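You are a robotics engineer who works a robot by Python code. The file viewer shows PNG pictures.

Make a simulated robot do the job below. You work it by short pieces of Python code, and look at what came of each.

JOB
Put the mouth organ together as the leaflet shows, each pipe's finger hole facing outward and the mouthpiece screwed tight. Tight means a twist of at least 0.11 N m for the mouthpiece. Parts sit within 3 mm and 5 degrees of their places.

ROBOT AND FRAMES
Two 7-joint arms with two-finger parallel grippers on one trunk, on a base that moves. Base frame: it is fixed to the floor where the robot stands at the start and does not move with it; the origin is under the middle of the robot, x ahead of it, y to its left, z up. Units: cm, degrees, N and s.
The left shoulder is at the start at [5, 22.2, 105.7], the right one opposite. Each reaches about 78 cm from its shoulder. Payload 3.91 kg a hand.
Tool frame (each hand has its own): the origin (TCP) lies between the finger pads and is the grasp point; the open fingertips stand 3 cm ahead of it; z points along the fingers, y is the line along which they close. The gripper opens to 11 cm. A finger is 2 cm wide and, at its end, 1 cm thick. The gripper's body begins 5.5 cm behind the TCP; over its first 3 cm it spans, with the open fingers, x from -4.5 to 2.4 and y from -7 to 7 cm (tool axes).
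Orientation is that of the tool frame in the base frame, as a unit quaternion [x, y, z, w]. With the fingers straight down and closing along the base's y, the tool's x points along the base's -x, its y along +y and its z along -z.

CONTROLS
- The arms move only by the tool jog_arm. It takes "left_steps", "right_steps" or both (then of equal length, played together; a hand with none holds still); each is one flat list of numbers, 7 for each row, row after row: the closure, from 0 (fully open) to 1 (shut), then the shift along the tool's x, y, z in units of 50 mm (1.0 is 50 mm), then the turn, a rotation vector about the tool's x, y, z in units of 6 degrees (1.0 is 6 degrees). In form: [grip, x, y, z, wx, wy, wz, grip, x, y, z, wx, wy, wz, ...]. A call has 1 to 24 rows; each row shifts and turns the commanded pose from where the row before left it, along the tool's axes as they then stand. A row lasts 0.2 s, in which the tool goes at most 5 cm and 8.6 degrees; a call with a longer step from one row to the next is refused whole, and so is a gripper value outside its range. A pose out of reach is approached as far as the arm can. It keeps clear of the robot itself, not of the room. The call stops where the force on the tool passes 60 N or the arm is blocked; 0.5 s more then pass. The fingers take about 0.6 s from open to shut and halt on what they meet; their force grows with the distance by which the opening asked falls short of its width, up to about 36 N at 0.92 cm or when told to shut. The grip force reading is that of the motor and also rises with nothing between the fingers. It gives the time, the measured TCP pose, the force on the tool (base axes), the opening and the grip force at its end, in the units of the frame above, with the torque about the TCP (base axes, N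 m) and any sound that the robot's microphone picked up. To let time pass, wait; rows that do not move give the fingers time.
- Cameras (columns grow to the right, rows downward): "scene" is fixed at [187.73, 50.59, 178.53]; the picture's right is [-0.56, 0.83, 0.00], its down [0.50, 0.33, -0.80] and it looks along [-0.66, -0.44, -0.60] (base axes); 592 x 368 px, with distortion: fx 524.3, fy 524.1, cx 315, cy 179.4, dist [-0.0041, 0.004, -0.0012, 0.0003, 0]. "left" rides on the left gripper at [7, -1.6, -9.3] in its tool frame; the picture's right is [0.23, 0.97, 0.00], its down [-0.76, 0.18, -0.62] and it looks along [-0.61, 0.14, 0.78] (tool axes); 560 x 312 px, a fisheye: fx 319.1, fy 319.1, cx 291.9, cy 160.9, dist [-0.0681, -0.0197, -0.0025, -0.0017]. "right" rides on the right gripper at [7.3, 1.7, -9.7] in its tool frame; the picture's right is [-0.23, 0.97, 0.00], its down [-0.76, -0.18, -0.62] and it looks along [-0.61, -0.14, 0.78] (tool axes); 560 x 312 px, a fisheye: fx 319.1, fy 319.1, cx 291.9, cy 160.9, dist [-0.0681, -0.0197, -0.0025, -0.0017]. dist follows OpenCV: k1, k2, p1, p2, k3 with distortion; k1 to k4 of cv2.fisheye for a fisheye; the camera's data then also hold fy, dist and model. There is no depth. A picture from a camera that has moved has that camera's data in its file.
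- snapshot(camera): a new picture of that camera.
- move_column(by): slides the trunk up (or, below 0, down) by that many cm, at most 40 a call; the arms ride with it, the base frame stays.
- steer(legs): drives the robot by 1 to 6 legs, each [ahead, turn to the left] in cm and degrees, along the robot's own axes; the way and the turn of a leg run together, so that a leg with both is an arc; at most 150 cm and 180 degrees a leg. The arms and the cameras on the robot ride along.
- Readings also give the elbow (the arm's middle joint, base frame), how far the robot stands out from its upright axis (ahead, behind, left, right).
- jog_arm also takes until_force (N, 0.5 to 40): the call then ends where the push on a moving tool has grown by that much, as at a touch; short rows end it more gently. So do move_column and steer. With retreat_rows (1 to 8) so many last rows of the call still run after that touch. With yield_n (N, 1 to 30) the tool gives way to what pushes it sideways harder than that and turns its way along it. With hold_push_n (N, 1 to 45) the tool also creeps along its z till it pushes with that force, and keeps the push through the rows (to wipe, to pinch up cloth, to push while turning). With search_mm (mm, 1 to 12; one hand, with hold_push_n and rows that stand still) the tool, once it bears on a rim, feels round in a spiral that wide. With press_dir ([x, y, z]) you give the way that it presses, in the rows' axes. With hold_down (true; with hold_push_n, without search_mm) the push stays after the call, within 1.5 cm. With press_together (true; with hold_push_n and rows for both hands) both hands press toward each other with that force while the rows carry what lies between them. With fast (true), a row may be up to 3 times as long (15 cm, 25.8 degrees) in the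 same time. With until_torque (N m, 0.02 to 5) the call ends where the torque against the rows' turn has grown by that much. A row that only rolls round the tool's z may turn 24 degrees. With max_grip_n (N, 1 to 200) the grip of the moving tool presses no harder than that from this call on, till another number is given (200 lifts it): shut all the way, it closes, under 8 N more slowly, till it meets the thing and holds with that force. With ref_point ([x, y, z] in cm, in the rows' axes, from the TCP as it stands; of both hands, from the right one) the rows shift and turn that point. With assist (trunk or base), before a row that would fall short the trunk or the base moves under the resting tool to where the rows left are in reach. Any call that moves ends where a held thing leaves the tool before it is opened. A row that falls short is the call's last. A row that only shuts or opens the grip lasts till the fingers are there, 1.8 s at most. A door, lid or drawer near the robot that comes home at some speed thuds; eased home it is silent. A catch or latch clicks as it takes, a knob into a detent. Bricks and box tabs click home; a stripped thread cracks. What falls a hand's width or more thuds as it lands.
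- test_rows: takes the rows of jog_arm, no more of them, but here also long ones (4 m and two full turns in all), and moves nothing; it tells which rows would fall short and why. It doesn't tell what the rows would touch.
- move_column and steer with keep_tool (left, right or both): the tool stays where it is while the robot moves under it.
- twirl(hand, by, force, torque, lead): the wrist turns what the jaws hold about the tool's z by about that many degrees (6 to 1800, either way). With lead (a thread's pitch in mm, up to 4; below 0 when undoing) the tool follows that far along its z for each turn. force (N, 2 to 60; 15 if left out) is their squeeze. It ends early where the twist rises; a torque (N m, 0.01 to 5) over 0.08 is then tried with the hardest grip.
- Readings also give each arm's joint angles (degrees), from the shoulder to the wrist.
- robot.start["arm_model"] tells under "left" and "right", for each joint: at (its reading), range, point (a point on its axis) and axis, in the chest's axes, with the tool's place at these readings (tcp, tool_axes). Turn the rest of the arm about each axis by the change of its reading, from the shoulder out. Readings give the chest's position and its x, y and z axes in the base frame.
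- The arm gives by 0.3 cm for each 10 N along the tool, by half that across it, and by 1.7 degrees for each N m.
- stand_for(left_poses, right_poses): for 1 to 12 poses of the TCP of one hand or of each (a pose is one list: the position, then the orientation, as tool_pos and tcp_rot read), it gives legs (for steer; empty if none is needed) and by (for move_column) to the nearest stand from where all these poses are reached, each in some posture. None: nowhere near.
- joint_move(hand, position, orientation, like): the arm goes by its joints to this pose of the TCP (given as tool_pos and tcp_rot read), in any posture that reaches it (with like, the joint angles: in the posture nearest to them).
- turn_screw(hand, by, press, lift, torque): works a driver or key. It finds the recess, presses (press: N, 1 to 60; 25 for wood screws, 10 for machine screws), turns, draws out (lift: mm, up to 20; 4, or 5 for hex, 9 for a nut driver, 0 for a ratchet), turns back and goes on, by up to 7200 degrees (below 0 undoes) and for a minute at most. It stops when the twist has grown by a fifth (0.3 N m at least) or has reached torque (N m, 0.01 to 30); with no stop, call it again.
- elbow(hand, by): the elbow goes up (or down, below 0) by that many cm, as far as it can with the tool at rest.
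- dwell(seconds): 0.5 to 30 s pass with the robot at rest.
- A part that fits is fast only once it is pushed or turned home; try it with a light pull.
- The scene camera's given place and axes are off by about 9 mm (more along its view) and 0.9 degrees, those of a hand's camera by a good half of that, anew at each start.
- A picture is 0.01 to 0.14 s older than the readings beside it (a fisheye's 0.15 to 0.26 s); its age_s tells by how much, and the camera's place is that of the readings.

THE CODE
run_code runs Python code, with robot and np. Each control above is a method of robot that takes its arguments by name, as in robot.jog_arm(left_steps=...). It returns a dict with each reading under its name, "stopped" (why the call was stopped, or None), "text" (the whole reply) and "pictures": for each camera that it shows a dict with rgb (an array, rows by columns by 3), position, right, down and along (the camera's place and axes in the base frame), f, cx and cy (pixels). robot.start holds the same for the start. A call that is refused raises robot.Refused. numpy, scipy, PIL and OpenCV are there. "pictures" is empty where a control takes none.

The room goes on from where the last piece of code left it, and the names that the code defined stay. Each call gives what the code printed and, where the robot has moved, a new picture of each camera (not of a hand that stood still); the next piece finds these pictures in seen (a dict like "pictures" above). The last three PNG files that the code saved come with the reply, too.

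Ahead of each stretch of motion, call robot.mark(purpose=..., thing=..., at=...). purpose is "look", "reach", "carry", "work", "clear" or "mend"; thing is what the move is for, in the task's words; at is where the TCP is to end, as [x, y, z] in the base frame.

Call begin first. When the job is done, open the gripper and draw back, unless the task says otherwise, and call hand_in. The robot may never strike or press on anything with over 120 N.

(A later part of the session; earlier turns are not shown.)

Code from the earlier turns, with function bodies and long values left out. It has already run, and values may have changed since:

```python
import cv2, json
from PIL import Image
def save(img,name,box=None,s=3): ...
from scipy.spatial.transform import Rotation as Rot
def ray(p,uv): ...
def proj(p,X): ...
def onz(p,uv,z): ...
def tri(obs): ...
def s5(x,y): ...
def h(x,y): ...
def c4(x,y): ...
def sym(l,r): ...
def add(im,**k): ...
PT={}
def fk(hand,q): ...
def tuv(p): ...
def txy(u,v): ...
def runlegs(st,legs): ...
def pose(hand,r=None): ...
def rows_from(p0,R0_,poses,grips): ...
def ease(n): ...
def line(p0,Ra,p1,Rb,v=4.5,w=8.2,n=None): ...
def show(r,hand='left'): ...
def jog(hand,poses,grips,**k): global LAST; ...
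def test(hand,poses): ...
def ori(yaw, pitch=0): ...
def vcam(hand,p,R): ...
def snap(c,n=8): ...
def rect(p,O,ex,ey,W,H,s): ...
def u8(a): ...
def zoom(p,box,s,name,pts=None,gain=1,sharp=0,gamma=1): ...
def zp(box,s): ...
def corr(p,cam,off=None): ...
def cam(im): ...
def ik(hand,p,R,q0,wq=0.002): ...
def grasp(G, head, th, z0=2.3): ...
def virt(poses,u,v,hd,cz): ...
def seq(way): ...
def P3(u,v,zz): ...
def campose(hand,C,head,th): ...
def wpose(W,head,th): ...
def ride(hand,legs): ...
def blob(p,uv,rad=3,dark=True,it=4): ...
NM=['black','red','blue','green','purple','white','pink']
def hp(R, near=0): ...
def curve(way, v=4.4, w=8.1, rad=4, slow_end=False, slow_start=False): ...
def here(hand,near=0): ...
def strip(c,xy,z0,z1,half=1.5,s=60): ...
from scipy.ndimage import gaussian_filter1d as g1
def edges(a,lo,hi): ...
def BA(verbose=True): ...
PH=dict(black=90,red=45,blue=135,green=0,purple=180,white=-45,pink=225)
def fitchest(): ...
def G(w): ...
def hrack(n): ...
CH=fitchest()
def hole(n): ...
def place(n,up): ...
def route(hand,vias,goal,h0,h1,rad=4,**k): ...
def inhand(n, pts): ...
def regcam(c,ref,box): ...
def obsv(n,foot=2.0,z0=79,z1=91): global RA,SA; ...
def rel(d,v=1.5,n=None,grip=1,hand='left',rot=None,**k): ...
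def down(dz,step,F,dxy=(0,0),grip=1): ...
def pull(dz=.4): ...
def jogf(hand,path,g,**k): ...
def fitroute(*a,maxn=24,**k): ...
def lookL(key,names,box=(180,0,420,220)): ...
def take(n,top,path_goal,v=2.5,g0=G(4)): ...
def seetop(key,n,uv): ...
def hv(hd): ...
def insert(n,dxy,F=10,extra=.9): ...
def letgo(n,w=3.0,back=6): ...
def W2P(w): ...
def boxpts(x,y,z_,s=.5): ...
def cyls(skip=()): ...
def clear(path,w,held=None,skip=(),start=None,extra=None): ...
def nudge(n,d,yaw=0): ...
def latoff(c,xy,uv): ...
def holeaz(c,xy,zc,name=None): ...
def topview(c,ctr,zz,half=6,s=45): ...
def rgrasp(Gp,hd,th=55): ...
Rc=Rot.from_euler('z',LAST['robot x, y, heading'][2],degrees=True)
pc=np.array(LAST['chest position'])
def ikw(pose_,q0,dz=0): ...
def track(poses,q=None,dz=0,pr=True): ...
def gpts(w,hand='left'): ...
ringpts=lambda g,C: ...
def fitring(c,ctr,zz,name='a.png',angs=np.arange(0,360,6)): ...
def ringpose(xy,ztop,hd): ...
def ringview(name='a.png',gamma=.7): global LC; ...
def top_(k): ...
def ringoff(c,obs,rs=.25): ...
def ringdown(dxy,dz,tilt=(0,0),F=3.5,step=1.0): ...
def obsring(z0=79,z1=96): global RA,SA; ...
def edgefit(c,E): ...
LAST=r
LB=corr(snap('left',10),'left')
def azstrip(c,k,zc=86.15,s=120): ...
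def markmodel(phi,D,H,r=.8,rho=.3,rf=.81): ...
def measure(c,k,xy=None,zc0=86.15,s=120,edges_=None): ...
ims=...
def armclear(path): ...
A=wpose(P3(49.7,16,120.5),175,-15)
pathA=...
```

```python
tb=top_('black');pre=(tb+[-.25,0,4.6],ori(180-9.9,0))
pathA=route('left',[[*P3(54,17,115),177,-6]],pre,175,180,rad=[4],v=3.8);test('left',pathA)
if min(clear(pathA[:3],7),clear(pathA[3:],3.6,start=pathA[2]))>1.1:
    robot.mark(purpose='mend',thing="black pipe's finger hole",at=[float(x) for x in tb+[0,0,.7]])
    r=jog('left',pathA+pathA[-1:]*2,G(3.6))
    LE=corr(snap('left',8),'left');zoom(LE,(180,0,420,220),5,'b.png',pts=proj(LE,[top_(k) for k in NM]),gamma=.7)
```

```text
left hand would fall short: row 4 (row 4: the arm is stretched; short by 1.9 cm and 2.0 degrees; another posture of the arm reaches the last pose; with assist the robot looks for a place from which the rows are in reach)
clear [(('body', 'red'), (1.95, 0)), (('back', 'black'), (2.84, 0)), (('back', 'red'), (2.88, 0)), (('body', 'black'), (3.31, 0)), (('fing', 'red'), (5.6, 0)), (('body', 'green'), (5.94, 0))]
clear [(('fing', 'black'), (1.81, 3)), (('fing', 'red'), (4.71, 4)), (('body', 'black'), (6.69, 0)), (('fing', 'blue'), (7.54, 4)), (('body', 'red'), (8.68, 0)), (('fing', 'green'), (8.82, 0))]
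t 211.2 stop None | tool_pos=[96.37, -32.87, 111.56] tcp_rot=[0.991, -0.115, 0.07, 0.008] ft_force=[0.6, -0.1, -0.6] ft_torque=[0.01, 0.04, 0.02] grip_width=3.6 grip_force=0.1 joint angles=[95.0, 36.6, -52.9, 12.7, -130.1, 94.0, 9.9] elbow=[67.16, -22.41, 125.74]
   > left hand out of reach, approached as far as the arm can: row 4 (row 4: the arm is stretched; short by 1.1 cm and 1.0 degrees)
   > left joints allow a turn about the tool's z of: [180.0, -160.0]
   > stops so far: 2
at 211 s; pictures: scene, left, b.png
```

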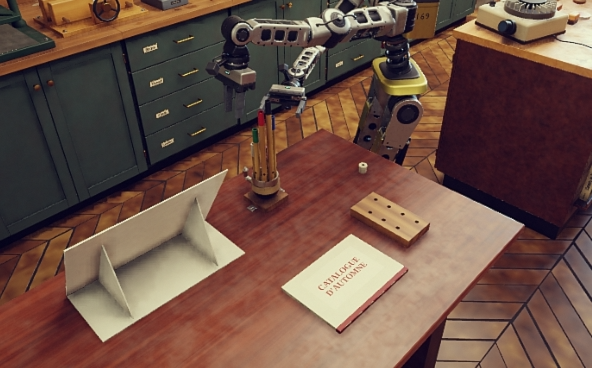

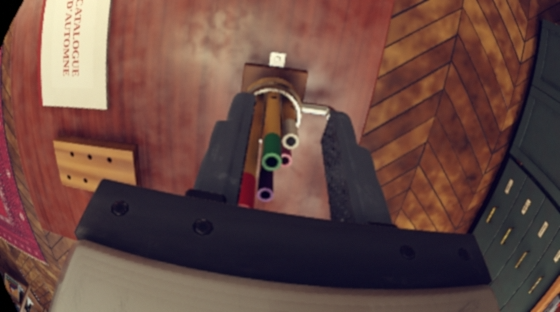

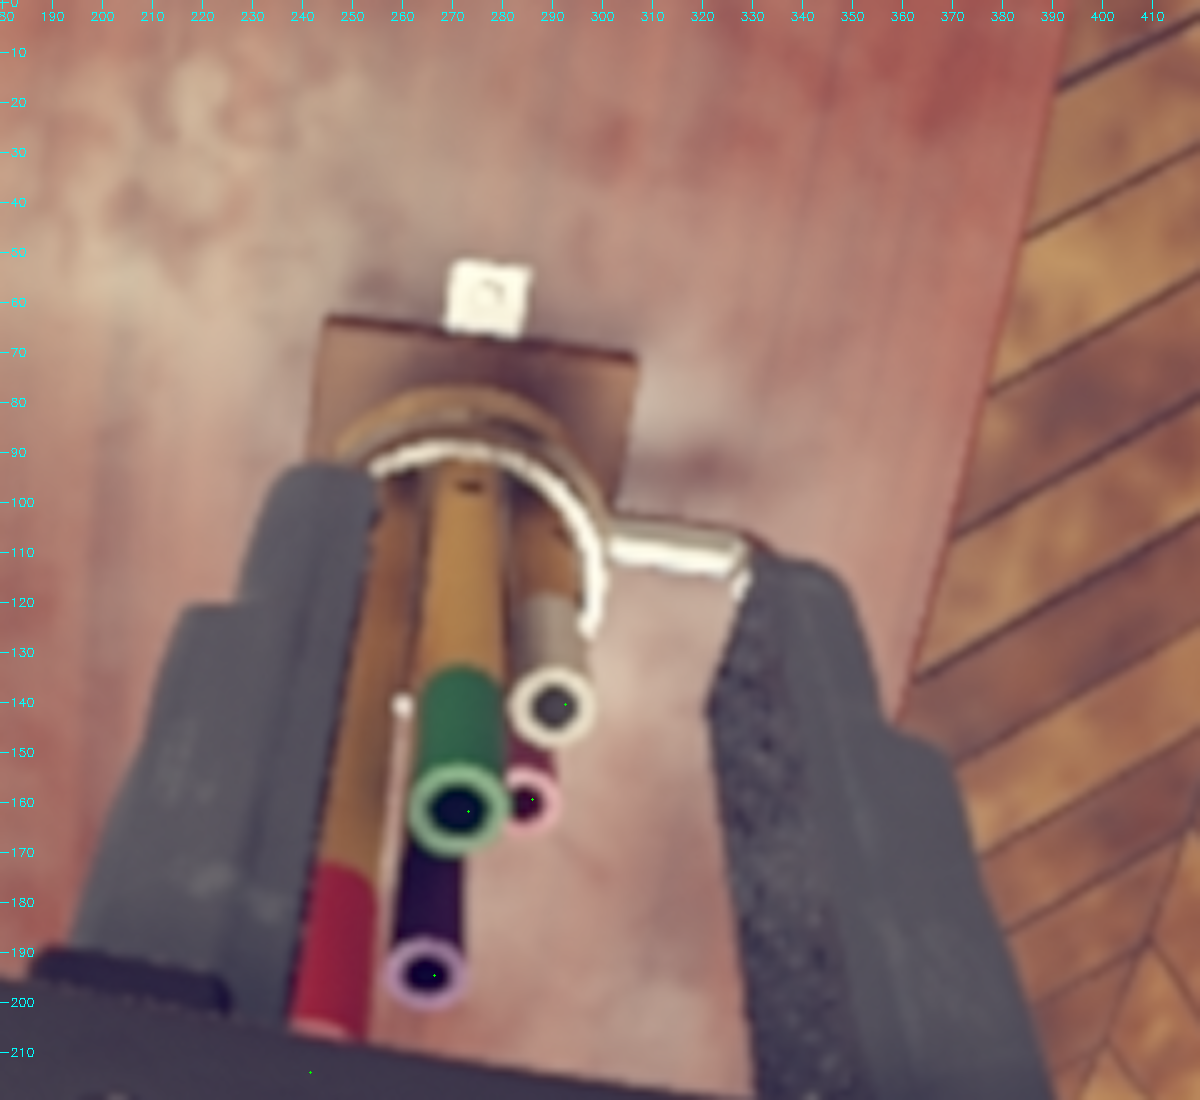

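```python
def test(hand,poses):
    p,R=pose(hand);t=robot.test_rows(**{hand+'_steps':rows_from(p,R,poses,0)})['text'];print(t);return t.startswith('every')
Image.fromarray(azstrip(LE,'green')).save('a.png')
pathA=route('left',[[*P3(50,17.6,114.8),178,-8]],pre,175,180,rad=[2],v=3.2)
if test('left',pathA) and clear(pathA,3.6)>1.1:
    r=jog('left',pathA+pathA[-1:]*2,G(3.6))
    LE=corr(snap('left',8),'left');zoom(LE,(180,0,420,220),5,'b.png',pts=proj(LE,[top_(k) for k in NM]),gamma=.7)
```

```text
green
   view az 6.5 D 13.1
   [(74, 1.9), (122, 1.1), (295, 2.3)]
   [(72, 1.6), (119, 1.6), (288, 1.9)]
   [(22, 1.8), (58, 2.4), (91, 1.3), (226, 1.0), (298, 1.2), (332, 1.6)]
every row is in reach
clear [(('fing', 'black'), (1.77, 3)), (('fing', 'red'), (4.71, 4)), (('body', 'black'), (7.48, 0)), (('fing', 'blue'), (7.54, 4)), (('fing', 'green'), (9.27, 0)), (('body', 'red'), (9.89, 0))]
t 212.6 stop None | tool_pos=[87.41, -28.98, 114.48] tcp_rot=[0.996, -0.089, 0.002, -0.001] ft_force=[0.7, 0.0, -0.1] ft_torque=[0.03, 0.02, -0.01] grip_width=3.6 grip_force=0.0 joint angles=[84.8, 59.9, -55.1, 62.4, -108.1, 115.1, 37.6] elbow=[68.08, -10.82, 121.89]
   > left joints allow a turn about the tool's z of: [210.0, -130.0]
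   > stops so far: 2
at 213 s; pictures: scene, left, a.png, b.png
```

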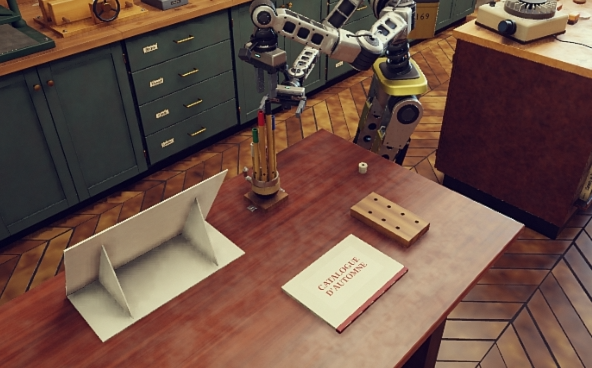

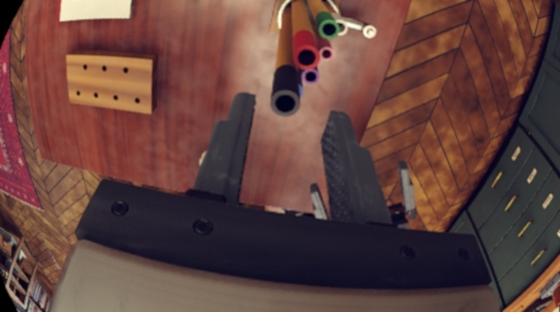

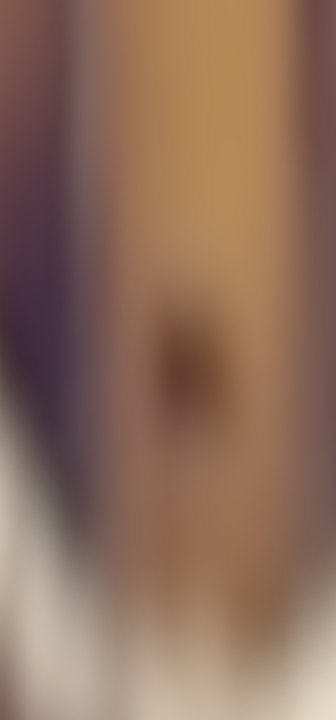

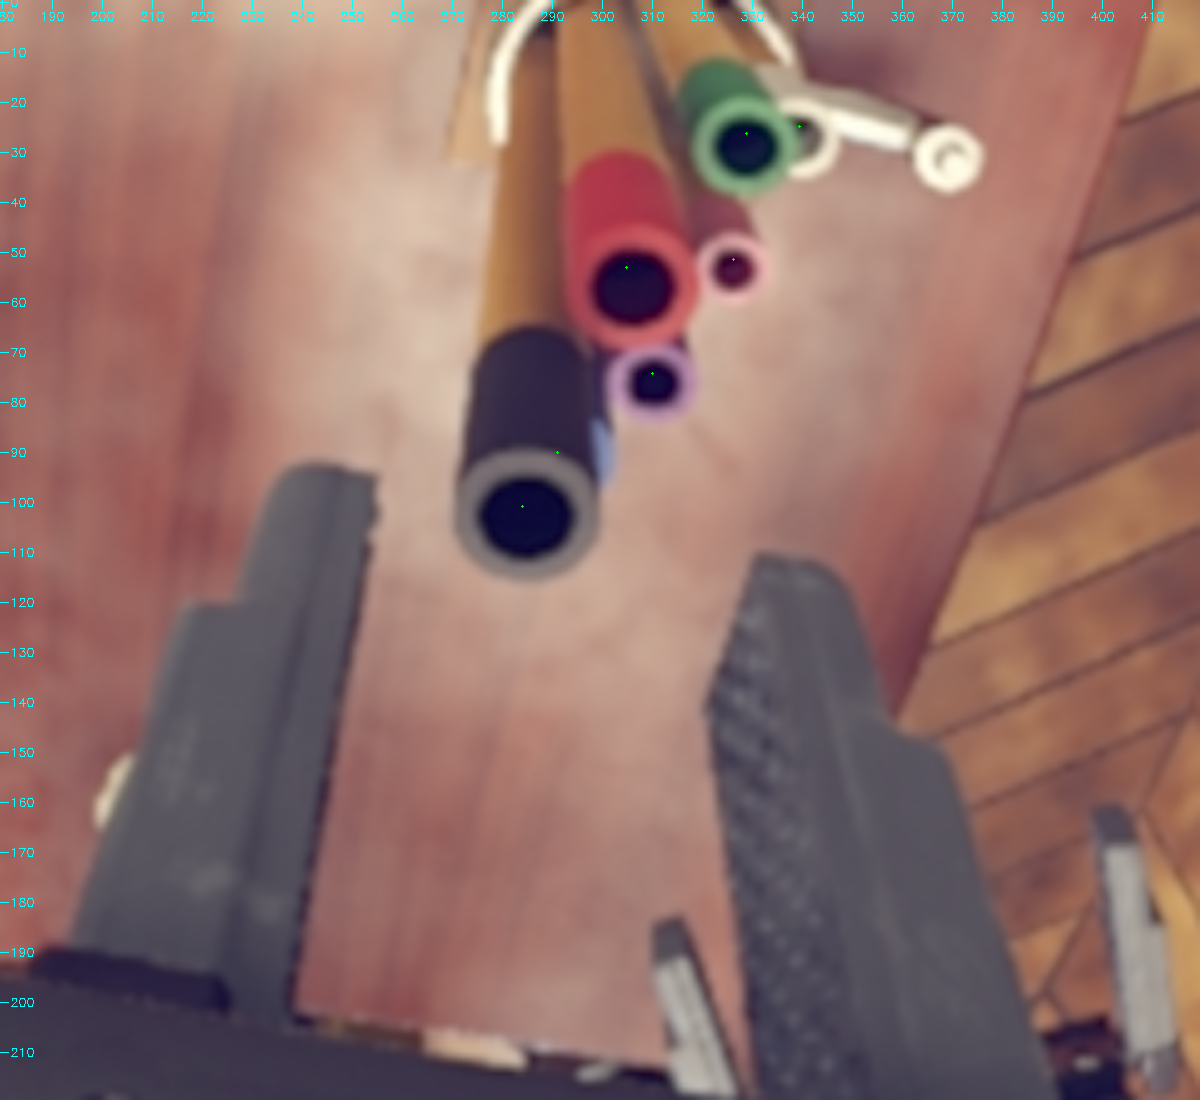

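```python
import inspect
print(pose('left'))
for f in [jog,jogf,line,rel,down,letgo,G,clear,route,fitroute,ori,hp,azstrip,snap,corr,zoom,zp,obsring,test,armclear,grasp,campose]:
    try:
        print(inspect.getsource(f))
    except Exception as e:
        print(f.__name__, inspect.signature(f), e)
print(LAST['text'] if isinstance(LAST,dict) and 'text' in LAST else LAST)
```

```text
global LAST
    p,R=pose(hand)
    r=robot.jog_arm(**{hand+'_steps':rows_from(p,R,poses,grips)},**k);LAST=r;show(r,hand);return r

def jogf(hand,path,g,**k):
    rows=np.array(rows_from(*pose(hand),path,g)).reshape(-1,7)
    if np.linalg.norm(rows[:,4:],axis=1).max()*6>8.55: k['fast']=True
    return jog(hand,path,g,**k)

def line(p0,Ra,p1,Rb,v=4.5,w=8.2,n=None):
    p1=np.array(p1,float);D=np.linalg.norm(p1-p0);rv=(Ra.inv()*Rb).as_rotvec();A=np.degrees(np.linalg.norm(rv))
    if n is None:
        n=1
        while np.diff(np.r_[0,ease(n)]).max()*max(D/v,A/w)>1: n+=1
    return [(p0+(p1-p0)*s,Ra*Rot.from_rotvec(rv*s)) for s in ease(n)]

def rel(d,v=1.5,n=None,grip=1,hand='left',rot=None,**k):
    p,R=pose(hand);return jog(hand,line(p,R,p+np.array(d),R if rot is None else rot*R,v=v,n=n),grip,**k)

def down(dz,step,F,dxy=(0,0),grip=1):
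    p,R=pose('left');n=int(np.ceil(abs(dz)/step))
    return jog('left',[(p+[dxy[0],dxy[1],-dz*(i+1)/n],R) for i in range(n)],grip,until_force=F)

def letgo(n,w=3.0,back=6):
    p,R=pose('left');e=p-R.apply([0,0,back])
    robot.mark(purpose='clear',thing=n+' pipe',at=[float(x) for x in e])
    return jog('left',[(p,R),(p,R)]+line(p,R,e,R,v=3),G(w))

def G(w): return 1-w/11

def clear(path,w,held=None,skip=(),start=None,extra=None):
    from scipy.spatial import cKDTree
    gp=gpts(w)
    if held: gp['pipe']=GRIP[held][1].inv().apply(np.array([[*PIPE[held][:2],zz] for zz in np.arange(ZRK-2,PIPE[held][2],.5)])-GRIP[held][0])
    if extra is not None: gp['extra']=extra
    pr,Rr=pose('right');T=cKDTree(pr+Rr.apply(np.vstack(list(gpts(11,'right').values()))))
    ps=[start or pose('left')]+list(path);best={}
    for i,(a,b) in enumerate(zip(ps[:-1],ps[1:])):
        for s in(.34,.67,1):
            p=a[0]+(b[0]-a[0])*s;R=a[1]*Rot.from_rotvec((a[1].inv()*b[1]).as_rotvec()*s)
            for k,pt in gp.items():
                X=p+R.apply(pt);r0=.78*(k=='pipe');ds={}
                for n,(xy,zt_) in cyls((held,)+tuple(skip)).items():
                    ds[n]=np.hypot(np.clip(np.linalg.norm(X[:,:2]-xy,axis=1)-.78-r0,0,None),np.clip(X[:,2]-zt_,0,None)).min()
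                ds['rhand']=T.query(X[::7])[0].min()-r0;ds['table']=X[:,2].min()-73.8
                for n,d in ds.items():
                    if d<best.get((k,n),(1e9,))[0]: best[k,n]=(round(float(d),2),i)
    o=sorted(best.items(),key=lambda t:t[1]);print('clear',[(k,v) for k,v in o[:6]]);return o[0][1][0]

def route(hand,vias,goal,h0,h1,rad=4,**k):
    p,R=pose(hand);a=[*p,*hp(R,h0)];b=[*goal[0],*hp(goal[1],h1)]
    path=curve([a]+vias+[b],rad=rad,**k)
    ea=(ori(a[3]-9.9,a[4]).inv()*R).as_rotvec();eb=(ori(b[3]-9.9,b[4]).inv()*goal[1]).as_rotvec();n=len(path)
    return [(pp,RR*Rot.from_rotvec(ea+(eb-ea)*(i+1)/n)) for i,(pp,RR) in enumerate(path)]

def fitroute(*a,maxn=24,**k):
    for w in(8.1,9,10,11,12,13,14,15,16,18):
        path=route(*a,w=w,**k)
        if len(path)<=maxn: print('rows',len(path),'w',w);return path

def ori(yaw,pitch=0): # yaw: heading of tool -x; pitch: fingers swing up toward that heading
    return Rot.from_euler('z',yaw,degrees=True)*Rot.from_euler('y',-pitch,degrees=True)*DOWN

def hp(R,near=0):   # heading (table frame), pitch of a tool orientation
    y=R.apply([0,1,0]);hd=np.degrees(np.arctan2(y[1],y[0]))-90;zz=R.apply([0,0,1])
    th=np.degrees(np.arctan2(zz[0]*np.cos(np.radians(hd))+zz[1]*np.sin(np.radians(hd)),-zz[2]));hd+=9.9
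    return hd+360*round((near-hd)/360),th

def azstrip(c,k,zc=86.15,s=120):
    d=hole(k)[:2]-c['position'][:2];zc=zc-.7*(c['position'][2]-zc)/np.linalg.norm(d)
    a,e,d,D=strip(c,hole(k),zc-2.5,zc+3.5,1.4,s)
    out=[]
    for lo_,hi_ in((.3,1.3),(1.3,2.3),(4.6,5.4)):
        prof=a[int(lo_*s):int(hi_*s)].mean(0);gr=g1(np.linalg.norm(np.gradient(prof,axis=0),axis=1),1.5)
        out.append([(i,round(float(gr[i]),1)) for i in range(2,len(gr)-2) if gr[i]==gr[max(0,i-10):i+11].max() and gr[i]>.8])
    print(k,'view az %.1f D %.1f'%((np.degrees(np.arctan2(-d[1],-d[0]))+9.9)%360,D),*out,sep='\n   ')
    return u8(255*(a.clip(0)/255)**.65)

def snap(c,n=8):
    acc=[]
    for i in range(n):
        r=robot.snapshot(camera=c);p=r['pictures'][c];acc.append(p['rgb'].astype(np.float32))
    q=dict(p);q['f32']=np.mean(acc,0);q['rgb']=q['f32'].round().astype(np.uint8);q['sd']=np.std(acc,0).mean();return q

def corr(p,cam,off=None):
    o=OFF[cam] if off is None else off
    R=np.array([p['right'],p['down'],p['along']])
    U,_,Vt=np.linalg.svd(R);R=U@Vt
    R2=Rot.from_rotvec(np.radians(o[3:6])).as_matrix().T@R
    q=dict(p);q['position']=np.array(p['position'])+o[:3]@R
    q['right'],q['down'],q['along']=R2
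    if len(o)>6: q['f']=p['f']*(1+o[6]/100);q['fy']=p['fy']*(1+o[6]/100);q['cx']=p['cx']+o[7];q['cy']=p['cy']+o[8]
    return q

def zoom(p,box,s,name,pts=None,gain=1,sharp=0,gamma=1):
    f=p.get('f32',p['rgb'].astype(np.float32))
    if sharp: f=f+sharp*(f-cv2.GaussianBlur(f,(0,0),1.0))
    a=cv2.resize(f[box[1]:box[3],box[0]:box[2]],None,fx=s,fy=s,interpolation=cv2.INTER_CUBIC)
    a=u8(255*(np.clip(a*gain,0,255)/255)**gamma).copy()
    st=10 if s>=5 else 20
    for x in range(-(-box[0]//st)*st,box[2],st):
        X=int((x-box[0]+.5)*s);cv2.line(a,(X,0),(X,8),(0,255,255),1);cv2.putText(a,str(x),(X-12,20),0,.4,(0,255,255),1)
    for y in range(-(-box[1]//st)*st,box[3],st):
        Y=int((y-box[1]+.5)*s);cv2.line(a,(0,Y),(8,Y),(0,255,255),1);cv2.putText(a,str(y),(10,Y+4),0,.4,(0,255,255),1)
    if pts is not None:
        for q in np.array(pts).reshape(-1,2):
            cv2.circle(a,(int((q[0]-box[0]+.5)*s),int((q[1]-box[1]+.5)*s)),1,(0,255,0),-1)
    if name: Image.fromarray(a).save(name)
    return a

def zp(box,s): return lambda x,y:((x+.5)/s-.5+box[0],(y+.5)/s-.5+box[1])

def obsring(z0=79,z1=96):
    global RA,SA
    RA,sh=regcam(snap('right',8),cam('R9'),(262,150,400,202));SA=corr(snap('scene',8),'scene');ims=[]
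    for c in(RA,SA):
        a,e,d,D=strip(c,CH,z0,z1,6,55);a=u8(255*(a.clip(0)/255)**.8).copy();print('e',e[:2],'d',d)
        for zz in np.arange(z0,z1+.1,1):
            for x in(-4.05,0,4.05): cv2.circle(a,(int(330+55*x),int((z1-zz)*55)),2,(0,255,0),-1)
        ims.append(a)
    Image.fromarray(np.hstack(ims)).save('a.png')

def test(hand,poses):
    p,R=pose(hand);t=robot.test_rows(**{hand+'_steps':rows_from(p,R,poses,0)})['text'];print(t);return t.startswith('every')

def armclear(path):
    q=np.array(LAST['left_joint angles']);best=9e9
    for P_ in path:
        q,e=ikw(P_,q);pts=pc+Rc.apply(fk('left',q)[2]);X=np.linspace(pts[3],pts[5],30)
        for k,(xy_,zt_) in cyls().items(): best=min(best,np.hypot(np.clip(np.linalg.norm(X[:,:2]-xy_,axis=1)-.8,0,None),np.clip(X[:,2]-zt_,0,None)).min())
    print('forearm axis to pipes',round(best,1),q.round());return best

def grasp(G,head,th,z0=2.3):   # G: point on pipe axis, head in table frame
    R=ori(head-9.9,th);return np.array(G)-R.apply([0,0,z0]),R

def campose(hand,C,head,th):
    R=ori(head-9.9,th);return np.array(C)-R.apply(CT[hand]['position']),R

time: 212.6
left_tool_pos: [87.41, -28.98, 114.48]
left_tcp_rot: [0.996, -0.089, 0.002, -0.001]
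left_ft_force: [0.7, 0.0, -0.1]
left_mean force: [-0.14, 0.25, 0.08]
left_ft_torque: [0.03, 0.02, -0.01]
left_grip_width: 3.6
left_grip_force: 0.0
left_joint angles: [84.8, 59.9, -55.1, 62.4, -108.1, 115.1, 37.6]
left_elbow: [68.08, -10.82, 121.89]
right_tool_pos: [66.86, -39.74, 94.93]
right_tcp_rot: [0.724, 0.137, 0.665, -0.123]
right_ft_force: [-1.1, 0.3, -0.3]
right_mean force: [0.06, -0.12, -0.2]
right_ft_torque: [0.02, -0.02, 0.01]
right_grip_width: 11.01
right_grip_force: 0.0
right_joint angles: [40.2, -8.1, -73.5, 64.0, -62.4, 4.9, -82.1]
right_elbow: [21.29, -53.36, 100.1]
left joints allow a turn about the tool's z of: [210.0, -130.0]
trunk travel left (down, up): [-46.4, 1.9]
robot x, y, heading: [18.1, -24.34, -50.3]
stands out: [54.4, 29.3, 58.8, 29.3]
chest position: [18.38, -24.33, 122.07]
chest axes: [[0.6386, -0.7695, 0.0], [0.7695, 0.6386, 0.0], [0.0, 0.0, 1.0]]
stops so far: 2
at 213 s; pictures: none, as the robot has not moved
```

```python
p,R=pose('left');e=np.array([p[0],p[1],110.6])
robot.mark(purpose='mend',thing='black pipe',at=[float(x) for x in e])
path=line(p,R,e,R,v=2.0)+[(e,R)]*2
clear(path,3.6,skip=('black',))
r=jog('left',path,G(3.6))
LF=corr(snap('left',6),'left')
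zoom(LF,(180,0,400,200),4,'a.png',pts=proj(LF,top_('black')),gamma=.7);print(proj(LF,top_('black')),proj(LF,pose('left')[0]+[0,0,109.9-pose('left')[0][2]]))
```

```text
clear [(('fing', 'red'), (1.16, 3)), (('fing', 'blue'), (3.69, 3)), (('fing', 'green'), (6.82, 1)), (('body', 'red'), (9.26, 3)), (('fing', 'purple'), (9.78, 1)), (('body', 'blue'), (12.13, 3))]
t 213.5 stop None | tool_pos=[87.28, -28.94, 110.56] tcp_rot=[0.996, -0.085, 0.002, -0.002] ft_force=[0.5, 0.9, 0.5] ft_torque=[0.0, 0.01, 0.03] grip_width=3.6 grip_force=0.0 joint angles=[81.7, 62.6, -60.0, 65.3, -103.8, 108.6, 39.9] elbow=[67.99, -9.65, 120.94]
   > left joints allow a turn about the tool's z of: [210.0, -130.0]
   > stops so far: 2
[282.923 136.885] [285.579 143.533]
at 214 s; pictures: scene, left, a.png
```

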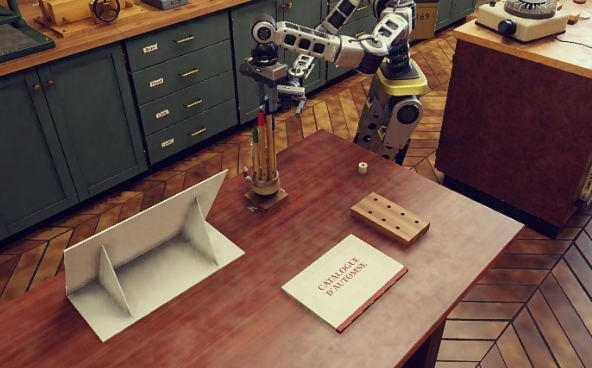

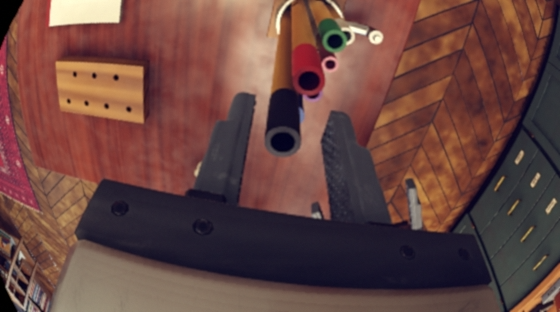

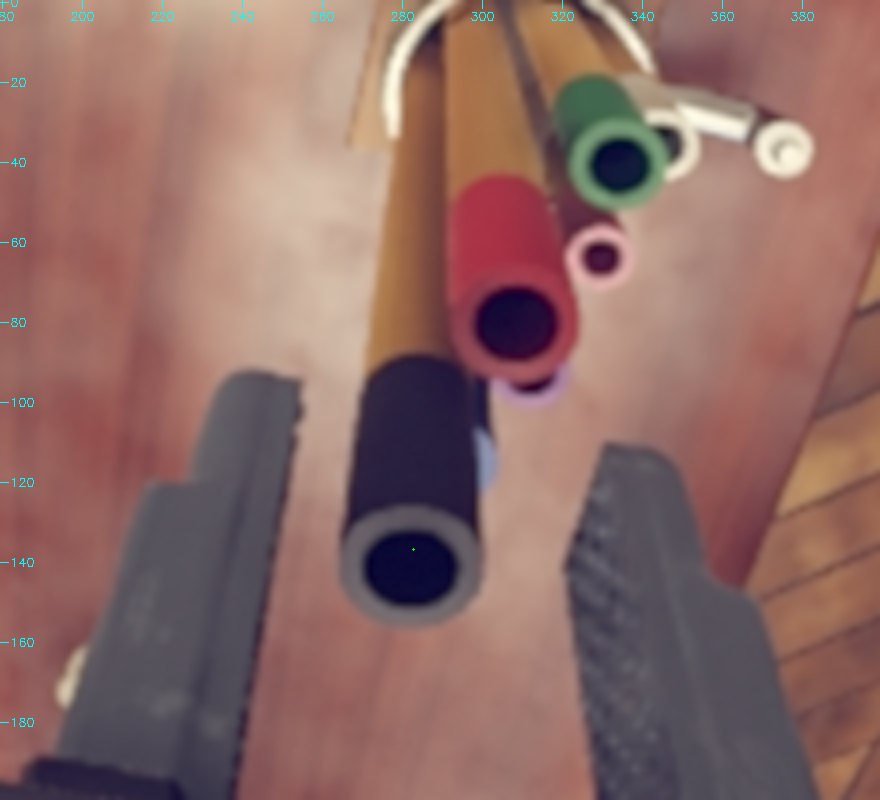

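```python
p,R=pose('left')
t=onz(LF,(282.3,140.3),109.9);print(t)
e=p+np.array([0.05,0.08,0])
r=jog('left',[(e,R)]*5,1)
p,R=pose('left');print(hp(R,180));h0=hp(R,180)[0]
R1=Rot.from_euler('z',-4.2,degrees=True)*R
r=jog('left',line(p,R,p,R1,n=3)+[(p,R1)]*2,1)
print(hp(pose('left')[1],180))
```

```text
[ 87.445 -28.788 109.9  ]
t 214.9 stop None | tool_pos=[87.34, -28.99, 110.69] tcp_rot=[0.996, -0.085, 0.002, -0.002] ft_force=[0.0, -0.3, 0.2] ft_torque=[0.02, 0.02, 0.02] grip_width=1.45 grip_force=35.9 joint angles=[81.7, 62.5, -60.0, 65.0, -103.9, 108.7, 39.7] elbow=[68.16, -9.53, 120.74]
   > left joints allow a turn about the tool's z of: [210.0, -130.0]
   > stops so far: 2
(np.float64(180.14469036063215), np.float64(-0.20894711219974238))
t 216.0 stop None | tool_pos=[87.33, -29.0, 110.69] tcp_rot=[0.992, -0.124, 0.002, -0.002] ft_force=[-0.2, 0.7, -0.3] ft_torque=[-0.02, 0.0, 0.03] grip_width=1.45 grip_force=36.5 joint angles=[81.8, 62.6, -60.2, 65.1, -103.8, 108.6, 35.3] elbow=[68.16, -9.53, 120.74]
   > left joints allow a turn about the tool's z of: [200.0, -140.0]
   > stops so far: 2
(np.float64(175.65041181465833), np.float64(-0.1990451881504083))
at 216 s; pictures: scene, left
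```

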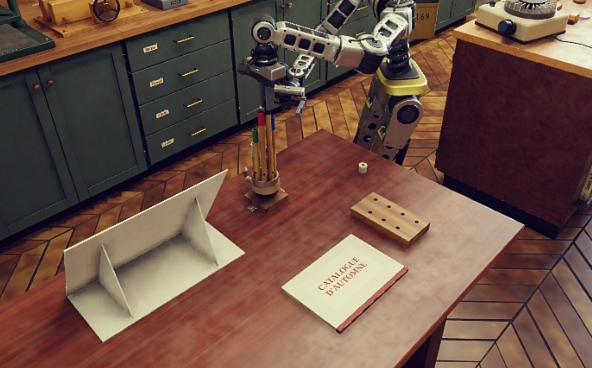

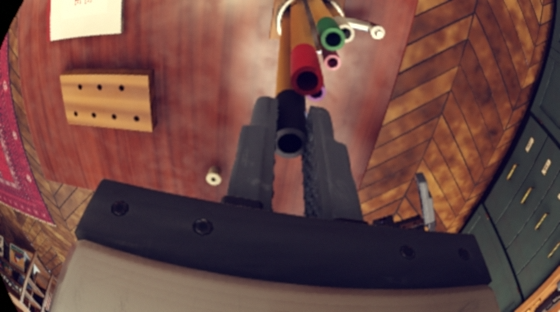

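```python
print(tuv(CH[:2]) if True else '', tuv(pose('left')[0][:2]))
def lookpose(az,rad=8.2,z=89.2,th=-55):
    return np.r_[CH[:2]+rad*hv(az)[:2],z],ori(az-9.9,th)
for az in(120,150,160,170):
    g=lookpose(az);print(az,g[0],tuv(g[0][:2]));clear([g],3.6,start=g)
g=lookpose(120)
path=fitroute('left',[[*P3(40.5,19.6,111.2),176,0],[*P3(38,25.5,105),150,-25],[*P3(39,26,95),128,-48]],g,176,120,rad=3,v=3.5,maxn=20)
clear(path,3.6);armclear(path);test('left',path)
```

```text
[44.359 16.608] [44.091 19.166]
120 [ 84.336 -23.865  89.2  ] [40.259 23.71 ]
clear [(('fing', 'blue'), (1.91, 0)), (('fing', 'black'), (1.99, 0)), (('fing', 'purple'), (3.0, 0)), (('fing', 'red'), (3.65, 0)), (('fing', 'pink'), (5.13, 0)), (('fing', 'green'), (5.77, 0))]
150 [ 80.863 -26.306  89.2  ] [37.257 20.708]
clear [(('fing', 'blue'), (1.92, 0)), (('fing', 'purple'), (2.0, 0)), (('fing', 'black'), (2.98, 0)), (('fing', 'pink'), (3.68, 0)), (('fing', 'red'), (5.1, 0)), (('back', 'rhand'), (6.47, 0))]
160 [ 80.045 -27.478  89.2  ] [36.653 19.413]
clear [(('fing', 'purple'), (1.9, 0)), (('fing', 'blue'), (1.92, 0)), (('fing', 'pink'), (3.22, 0)), (('fing', 'black'), (3.42, 0)), (('back', 'rhand'), (3.78, 0)), (('body', 'rhand'), (4.03, 0))]
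170 [ 79.443 -28.774  89.2  ] [36.283 18.032]
clear [(('back', 'rhand'), (0.7, 0)), (('fing', 'purple'), (1.97, 0)), (('fing', 'blue'), (2.1, 0)), (('body', 'rhand'), (2.64, 0)), (('fing', 'pink'), (2.8, 0)), (('fing', 'black'), (3.89, 0))]
rows 13 w 8.1
clear [(('fing', 'black'), (0.79, 0)), (('fing', 'red'), (1.64, 0)), (('fing', 'blue'), (1.91, 12)), (('fing', 'purple'), (3.0, 12)), (('fing', 'pink'), (5.13, 12)), (('body', 'black'), (5.62, 3))]
forearm axis to pipes 19.1 [  50.   89.  -95.   84.   22.   22. -124.]
every row is in reach
at 216 s; pictures: scene
```

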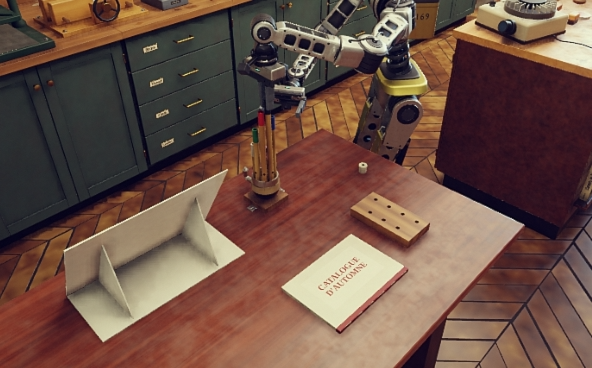

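```python
p,R=pose('left')
g=lookpose(115)
path=fitroute('left',[[*P3(40.5,19.5,111.2),176,0],[*P3(38.3,25.5,105),148,-25],[*P3(39.6,26.3,95),124,-48]],g,176,115,rad=3,v=3.5,maxn=19)
if clear(path,3.6)>.6:
    robot.mark(purpose='clear',thing='black pipe',at=[float(x) for x in g[0]])
    r=jogf('left',[(p,R)]*3+path+[path[-1]]*2,G(3.6))
    LG=corr(snap('left',10),'left')
    Image.fromarray(np.hstack([azstrip(LG,k) for k in('black','blue','purple')])).save('a.png')
```

```text
rows 13 w 8.1
clear [(('fing', 'black'), (0.78, 0)), (('fing', 'red'), (1.65, 0)), (('fing', 'blue'), (1.9, 12)), (('fing', 'purple'), (3.22, 12)), (('fing', 'pink'), (5.36, 12)), (('body', 'black'), (5.55, 3))]
t 220.2 stop None | tool_pos=[85.07, -23.7, 89.23] tcp_rot=[0.705, -0.537, 0.369, 0.281] ft_force=[0.5, 0.2, -0.9] ft_torque=[0.0, -0.01, 0.02] grip_width=3.63 grip_force=0.1 joint angles=[79.2, 86.2, -125.8, 77.8, 18.9, 30.2, -122.0] elbow=[63.06, 2.43, 120.19]
   > left joints allow a turn about the tool's z of: [50.0, -290.0]
   > stops so far: 2
black
   view az 111.9 D 9.9
   [(59, 1.4), (119, 6.2), (317, 6.7)]
   [(32, 1.4), (64, 1.2), (118, 5.7), (316, 5.8)]
   [(33, 3.8), (81, 2.5), (116, 4.9), (190, 0.9), (316, 6.7)]
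blue
   view az 99.8 D 10.2
   [(61, 6.5), (117, 2.3), (226, 1.4), (314, 9.3)]
   [(61, 5.7), (117, 2.6), (211, 1.1), (314, 9.6)]
   [(60, 6.4), (115, 1.7), (214, 0.8), (289, 1.5), (314, 6.2)]
purple
   view az 94.4 D 12.1
   [(26, 0.9), (97, 0.9), (205, 10.0), (293, 2.6), (314, 5.2)]
   [(101, 0.9), (205, 9.4), (292, 2.6), (313, 5.3)]
   [(92, 1.0), (204, 8.3), (290, 2.0), (329, 10.8)]
at 220 s; pictures: scene, left, a.png
```

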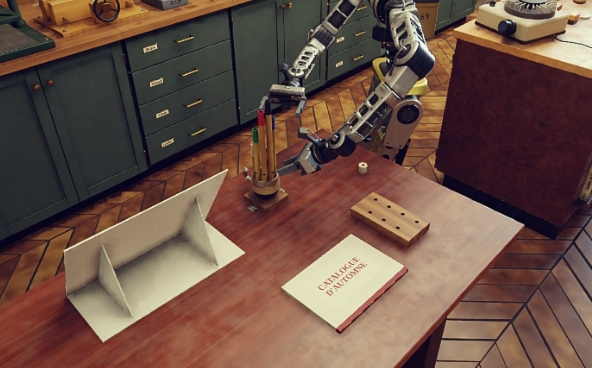

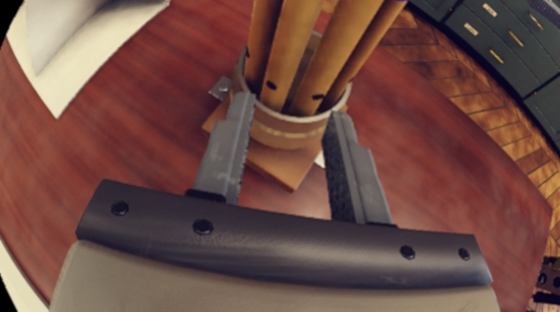

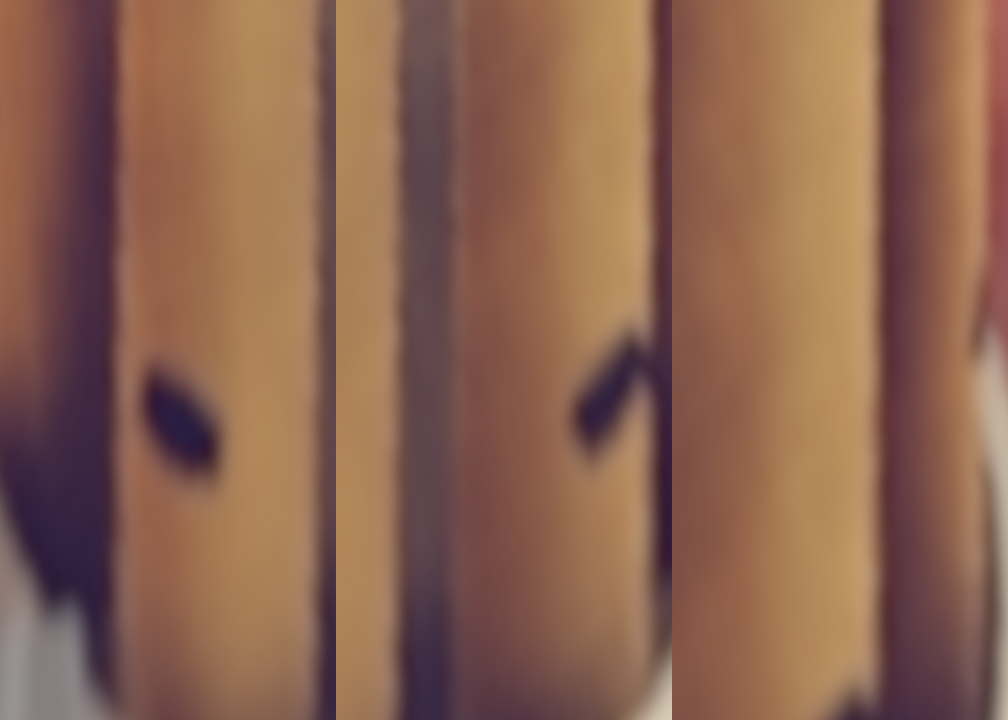

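```python
print(LG['position'],tuv(LG['position'][:2]))
for az,hd,th,rad,z in[(175,150,-55,13,99),(180,150,-55,13,99),(175,145,-60,14,98),(175,155,-50,13,99),(172,150,-60,14,97)]:
    g=campose('left',np.r_[CH[:2]+rad*hv(az)[:2],z],hd,th);print(az,hd,th,g[0],tuv(g[0][:2]));clear([g],3.6,start=g)
    c=dict(LG);p0,R0_=pose('left');dR=g[1]*R0_.inv();c['position']=g[0]+dR.apply(LG['position']-p0)
    for k in('right','down','along'):c[k]=dR.apply(LG[k])
    print([ (k,proj(c,np.r_[hole(k)[:2]+.8*hv(PH[k])[:2],86.15]).round()) for k in('blue','purple','pink')],proj(c,np.array([85.61,-40.61,81])))
```

```text
[ 85.551 -19.084 101.82 ] [40.634 28.628]
175 150 -55 [ 76.372 -31.648  87.858] [33.751 14.673]
clear [(('body', 'rhand'), (0.04, 0)), (('back', 'rhand'), (0.34, 0)), (('fing', 'purple'), (3.14, 0)), (('fing', 'pink'), (3.93, 0)), (('fing', 'blue'), (4.7, 0)), (('fing', 'rhand'), (4.71, 0))]
[('blue', array([153.,  57.])), ('purple', array([200.,  57.])), ('pink', array([239.,  31.]))] [304.446  30.769]
180 150 -55 [ 76.128 -32.756  87.858] [33.702 13.54 ]
clear [(('body', 'rhand'), (0.17, 0)), (('back', 'rhand'), (0.29, 0)), (('fing', 'purple'), (3.61, 0)), (('fing', 'pink'), (3.89, 0)), (('fing', 'rhand'), (4.26, 0)), (('fing', 'blue'), (5.43, 0))]
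[('blue', array([134.,  63.])), ('purple', array([180.,  63.])), ('pink', array([219.,  36.]))] [291.449  32.815]
175 145 -60 [ 75.778 -32.209  87.211] [33.263 14.018]
clear [(('back', 'rhand'), (0.71, 0)), (('body', 'rhand'), (0.82, 0)), (('fing', 'purple'), (3.86, 0)), (('fing', 'pink'), (4.21, 0)), (('fing', 'rhand'), (5.04, 0)), (('fing', 'blue'), (5.62, 0))]
[('blue', array([129.,  64.])), ('purple', array([176.,  60.])), ('pink', array([212.,  33.]))] [279.026  33.972]
175 155 -50 [ 75.856 -30.917  87.59 ] [33.118 15.305]
clear [(('body', 'rhand'), (0.13, 0)), (('back', 'rhand'), (0.13, 0)), (('fing', 'purple'), (3.82, 0)), (('fing', 'rhand'), (4.42, 0)), (('fing', 'blue'), (4.97, 0)), (('fing', 'pink'), (5.0, 0))]
[('blue', array([172.,  27.])), ('purple', array([220.,  31.])), ('pink', array([261.,   8.]))] [327.2    13.189]
172 150 -60 [ 76.347 -31.302  86.211] [33.668 15.009]
clear [(('back', 'rhand'), (1.29, 0)), (('body', 'rhand'), (1.75, 0)), (('fing', 'purple'), (3.1, 0)), (('fing', 'pink'), (4.03, 0)), (('fing', 'blue'), (4.57, 0)), (('fing', 'rhand'), (6.17, 0))]
[('blue', array([155.,  42.])), ('purple', array([205.,  42.])), ('pink', array([245.,  19.]))] [308.654  29.854]
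at 220 s; pictures: none, as the robot has not moved
```

```python
import io,contextlib
res=[]
for az in(160,166,172):
  for hd in(125,140,155):
    for th,z in((-45,100),(-55,98),(-65,96),(-70,94.5)):
        g=campose('left',np.r_[CH[:2]+13*hv(az)[:2],z],hd,th)
        c=dict(LG);p0,R0_=pose('left');dR=g[1]*R0_.inv();c['position']=g[0]+dR.apply(LG['position']-p0)
        for k in('right','down','along'):c[k]=dR.apply(LG[k])
        with contextlib.redirect_stdout(io.StringIO()): cl=clear([g],3.6,start=g)
        px=proj(c,np.r_[hole('purple')[:2]+.8*hv(180)[:2],86.15]).round()
        if cl>1.6 and px[1]>20: print(az,hd,th,z,cl,px,tuv(g[0][:2]).round(1),g[0][2].round(1))
```

```text
160 125 -55 98 3.78 [184.  46.] [33.  17.3] 86.9
160 125 -65 96 3.09 [172.  68.] [34.  15.7] 85.6
160 125 -70 94.5 3.0 [165.  69.] [34.6 15. ] 84.7
160 140 -55 98 2.95 [232.  39.] [33.9 17.6] 86.9
160 155 -55 98 2.66 [280.  44.] [34.7 18.2] 86.9
166 125 -45 100 4.21 [175.  29.] [31.4 17.6] 88.4
166 125 -55 98 3.51 [160.  57.] [32.6 16. ] 86.9
166 125 -65 96 3.85 [146.  79.] [33.7 14.4] 85.6
166 125 -70 94.5 3.76 [137.  80.] [34.2 13.7] 84.7
166 140 -55 98 1.96 [206.  43.] [33.5 16.3] 86.9
166 140 -65 96 1.97 [196.  66.] [35.  15.1] 85.6
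166 140 -70 94.5 1.76 [191.  67.] [35.6 14.5] 84.7
172 125 -45 100 3.06 [154.  42.] [31.2 16.3] 88.4
172 125 -55 98 2.33 [138.  70.] [32.3 14.6] 86.9
172 125 -65 96 3.1 [121.  92.] [33.4 13.1] 85.6
172 125 -70 94.5 4.37 [110.  93.] [33.9 12.4] 84.7
172 140 -65 96 2.56 [168.  73.] [34.7 13.8] 85.6
172 140 -70 94.5 2.3 [161.  74.] [35.4 13.2] 84.7
at 220 s; pictures: none, as the robot has not moved
```

```python
g=campose('left',np.r_[CH[:2]+13*hv(166)[:2],99],122,-50)
path=fitroute('left',[[*P3(35,22.5,88.8),118,-52]],g,115,122,rad=3,v=3.5,maxn=19)
if clear(path,3.6)>1.5 and test('left',path):
    robot.mark(purpose='look',thing='purple pipe finger hole',at=[float(x) for x in g[0]])
    r=jogf('left',path+[path[-1]]*2,G(3.6))
    LH=corr(snap('left',10),'left')
    Image.fromarray(np.hstack([azstrip(LH,k) for k in('blue','purple','pink')])).save('a.png')
    zoom(LH,(80,0,380,140),4,'b.png',gamma=.8)
```

```text
rows 5 w 8.1
clear [(('fing', 'black'), (1.91, 0)), (('fing', 'blue'), (2.09, 0)), (('fing', 'purple'), (3.24, 0)), (('fing', 'red'), (3.49, 0)), (('body', 'rhand'), (4.27, 4)), (('fing', 'pink'), (5.38, 0))]
every row is in reach
t 225.1 stop None | tool_pos=[74.85, -29.12, 87.75] tcp_rot=[0.752, -0.507, 0.349, 0.235] ft_force=[0.1, 0.5, -0.5] ft_torque=[-0.02, 0.01, 0.04] grip_width=3.63 grip_force=0.0 joint angles=[-28.5, 86.2, -15.5, 106.9, -17.8, -4.6, -88.0] elbow=[61.75, 4.42, 119.09]
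   > left joints allow a turn about the tool's z of: [110.0, -360.0]
   > stops so far: 2
blue
   view az 170.7 D 10.8
   [(60, 1.5), (102, 6.5), (267, 1.2), (300, 4.1)]
   [(55, 1.5), (102, 4.9), (300, 4.7)]
   [(27, 4.7), (99, 6.7), (201, 0.9), (249, 1.0), (261, 1.0), (299, 2.1)]
purple
   view az 159.2 D 10.5
   [(12, 1.1), (44, 4.9), (105, 3.5), (161, 1.5), (303, 10.0)]
   [(44, 3.6), (103, 3.4), (173, 1.3), (303, 9.3)]
   [(44, 2.0), (102, 2.5), (157, 1.0), (302, 6.2)]
pink
   view az 151.8 D 12.1
   [(80, 1.0), (110, 1.1), (131, 1.4)]
   [(137, 9.3), (177, 1.1), (258, 1.1), (302, 2.9)]
   [(136, 7.6), (211, 1.7), (302, 5.8), (318, 5.0)]
at 225 s; pictures: scene, left, a.png, b.png
```

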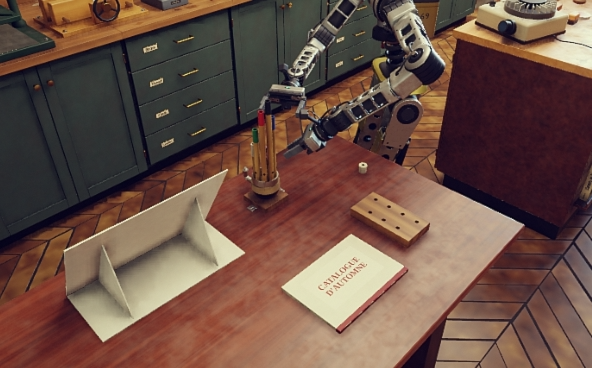

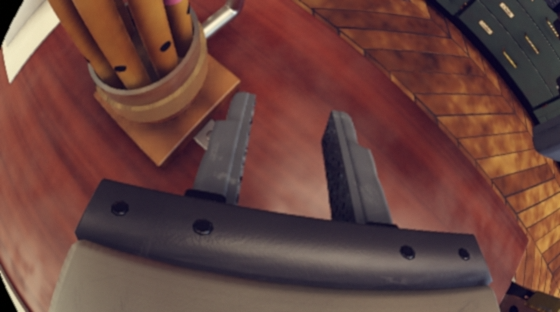

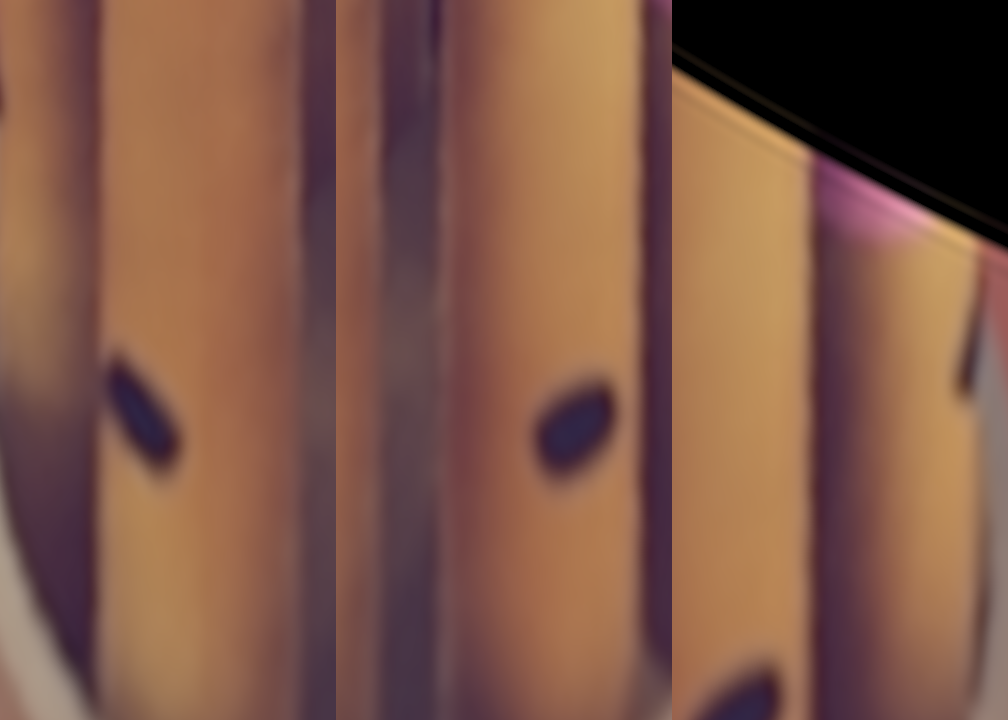

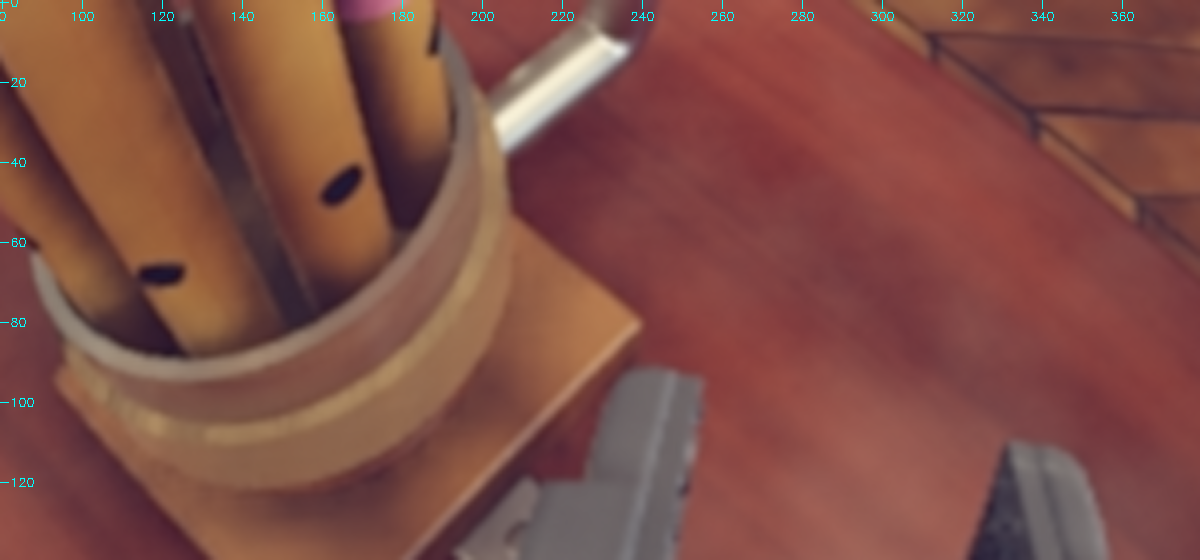

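```python
print(PT['mouth'],PT['neck'])
g=(np.array([57.0,-13.7,83.0]),ori(112-9.9,0))
path=fitroute('left',[[*P3(20,25,88),116,-22]],g,122,112,rad=5,v=4,maxn=19)
if clear(path,5.5)>1.5 and test('left',path):
    robot.mark(purpose='reach',thing='mouthpiece',at=[57.0,-13.7,77.6])
    r=jogf('left',path+[path[-1]]*2,G(5.5))
    LI=corr(snap('left',10),'left')
    zoom(LI,(210,20,370,140),7,'a.png',gamma=1,pts=[proj(LI,np.array([57,-13.7,z])) for z in(73.85,76.6)])
```

```text
[ 56.971 -13.713  76.601] [ 85.63  -40.558  81.14 ]
rows 9 w 8.1
clear [(('fing', 'purple'), (4.58, 0)), (('body', 'rhand'), (4.63, 0)), (('fing', 'blue'), (5.69, 0)), (('fing', 'rhand'), (5.69, 0)), (('fing', 'pink'), (5.73, 0)), (('fing', 'table'), (6.2, 8))]
every row is in reach
t 229.2 stop None | tool_pos=[57.23, -13.8, 83.04] tcp_rot=[0.779, -0.628, -0.002, 0.0] ft_force=[-0.1, 0.7, -1.3] ft_torque=[0.01, 0.01, -0.03] grip_width=5.52 grip_force=0.0 joint angles=[-47.5, 109.9, -23.4, 132.3, 33.0, -32.7, -127.1] elbow=[65.72, -2.38, 127.03]
   > left joints allow a turn about the tool's z of: [100.0, -320.0]
   > stops so far: 2
at 229 s; pictures: scene, left, a.png
```

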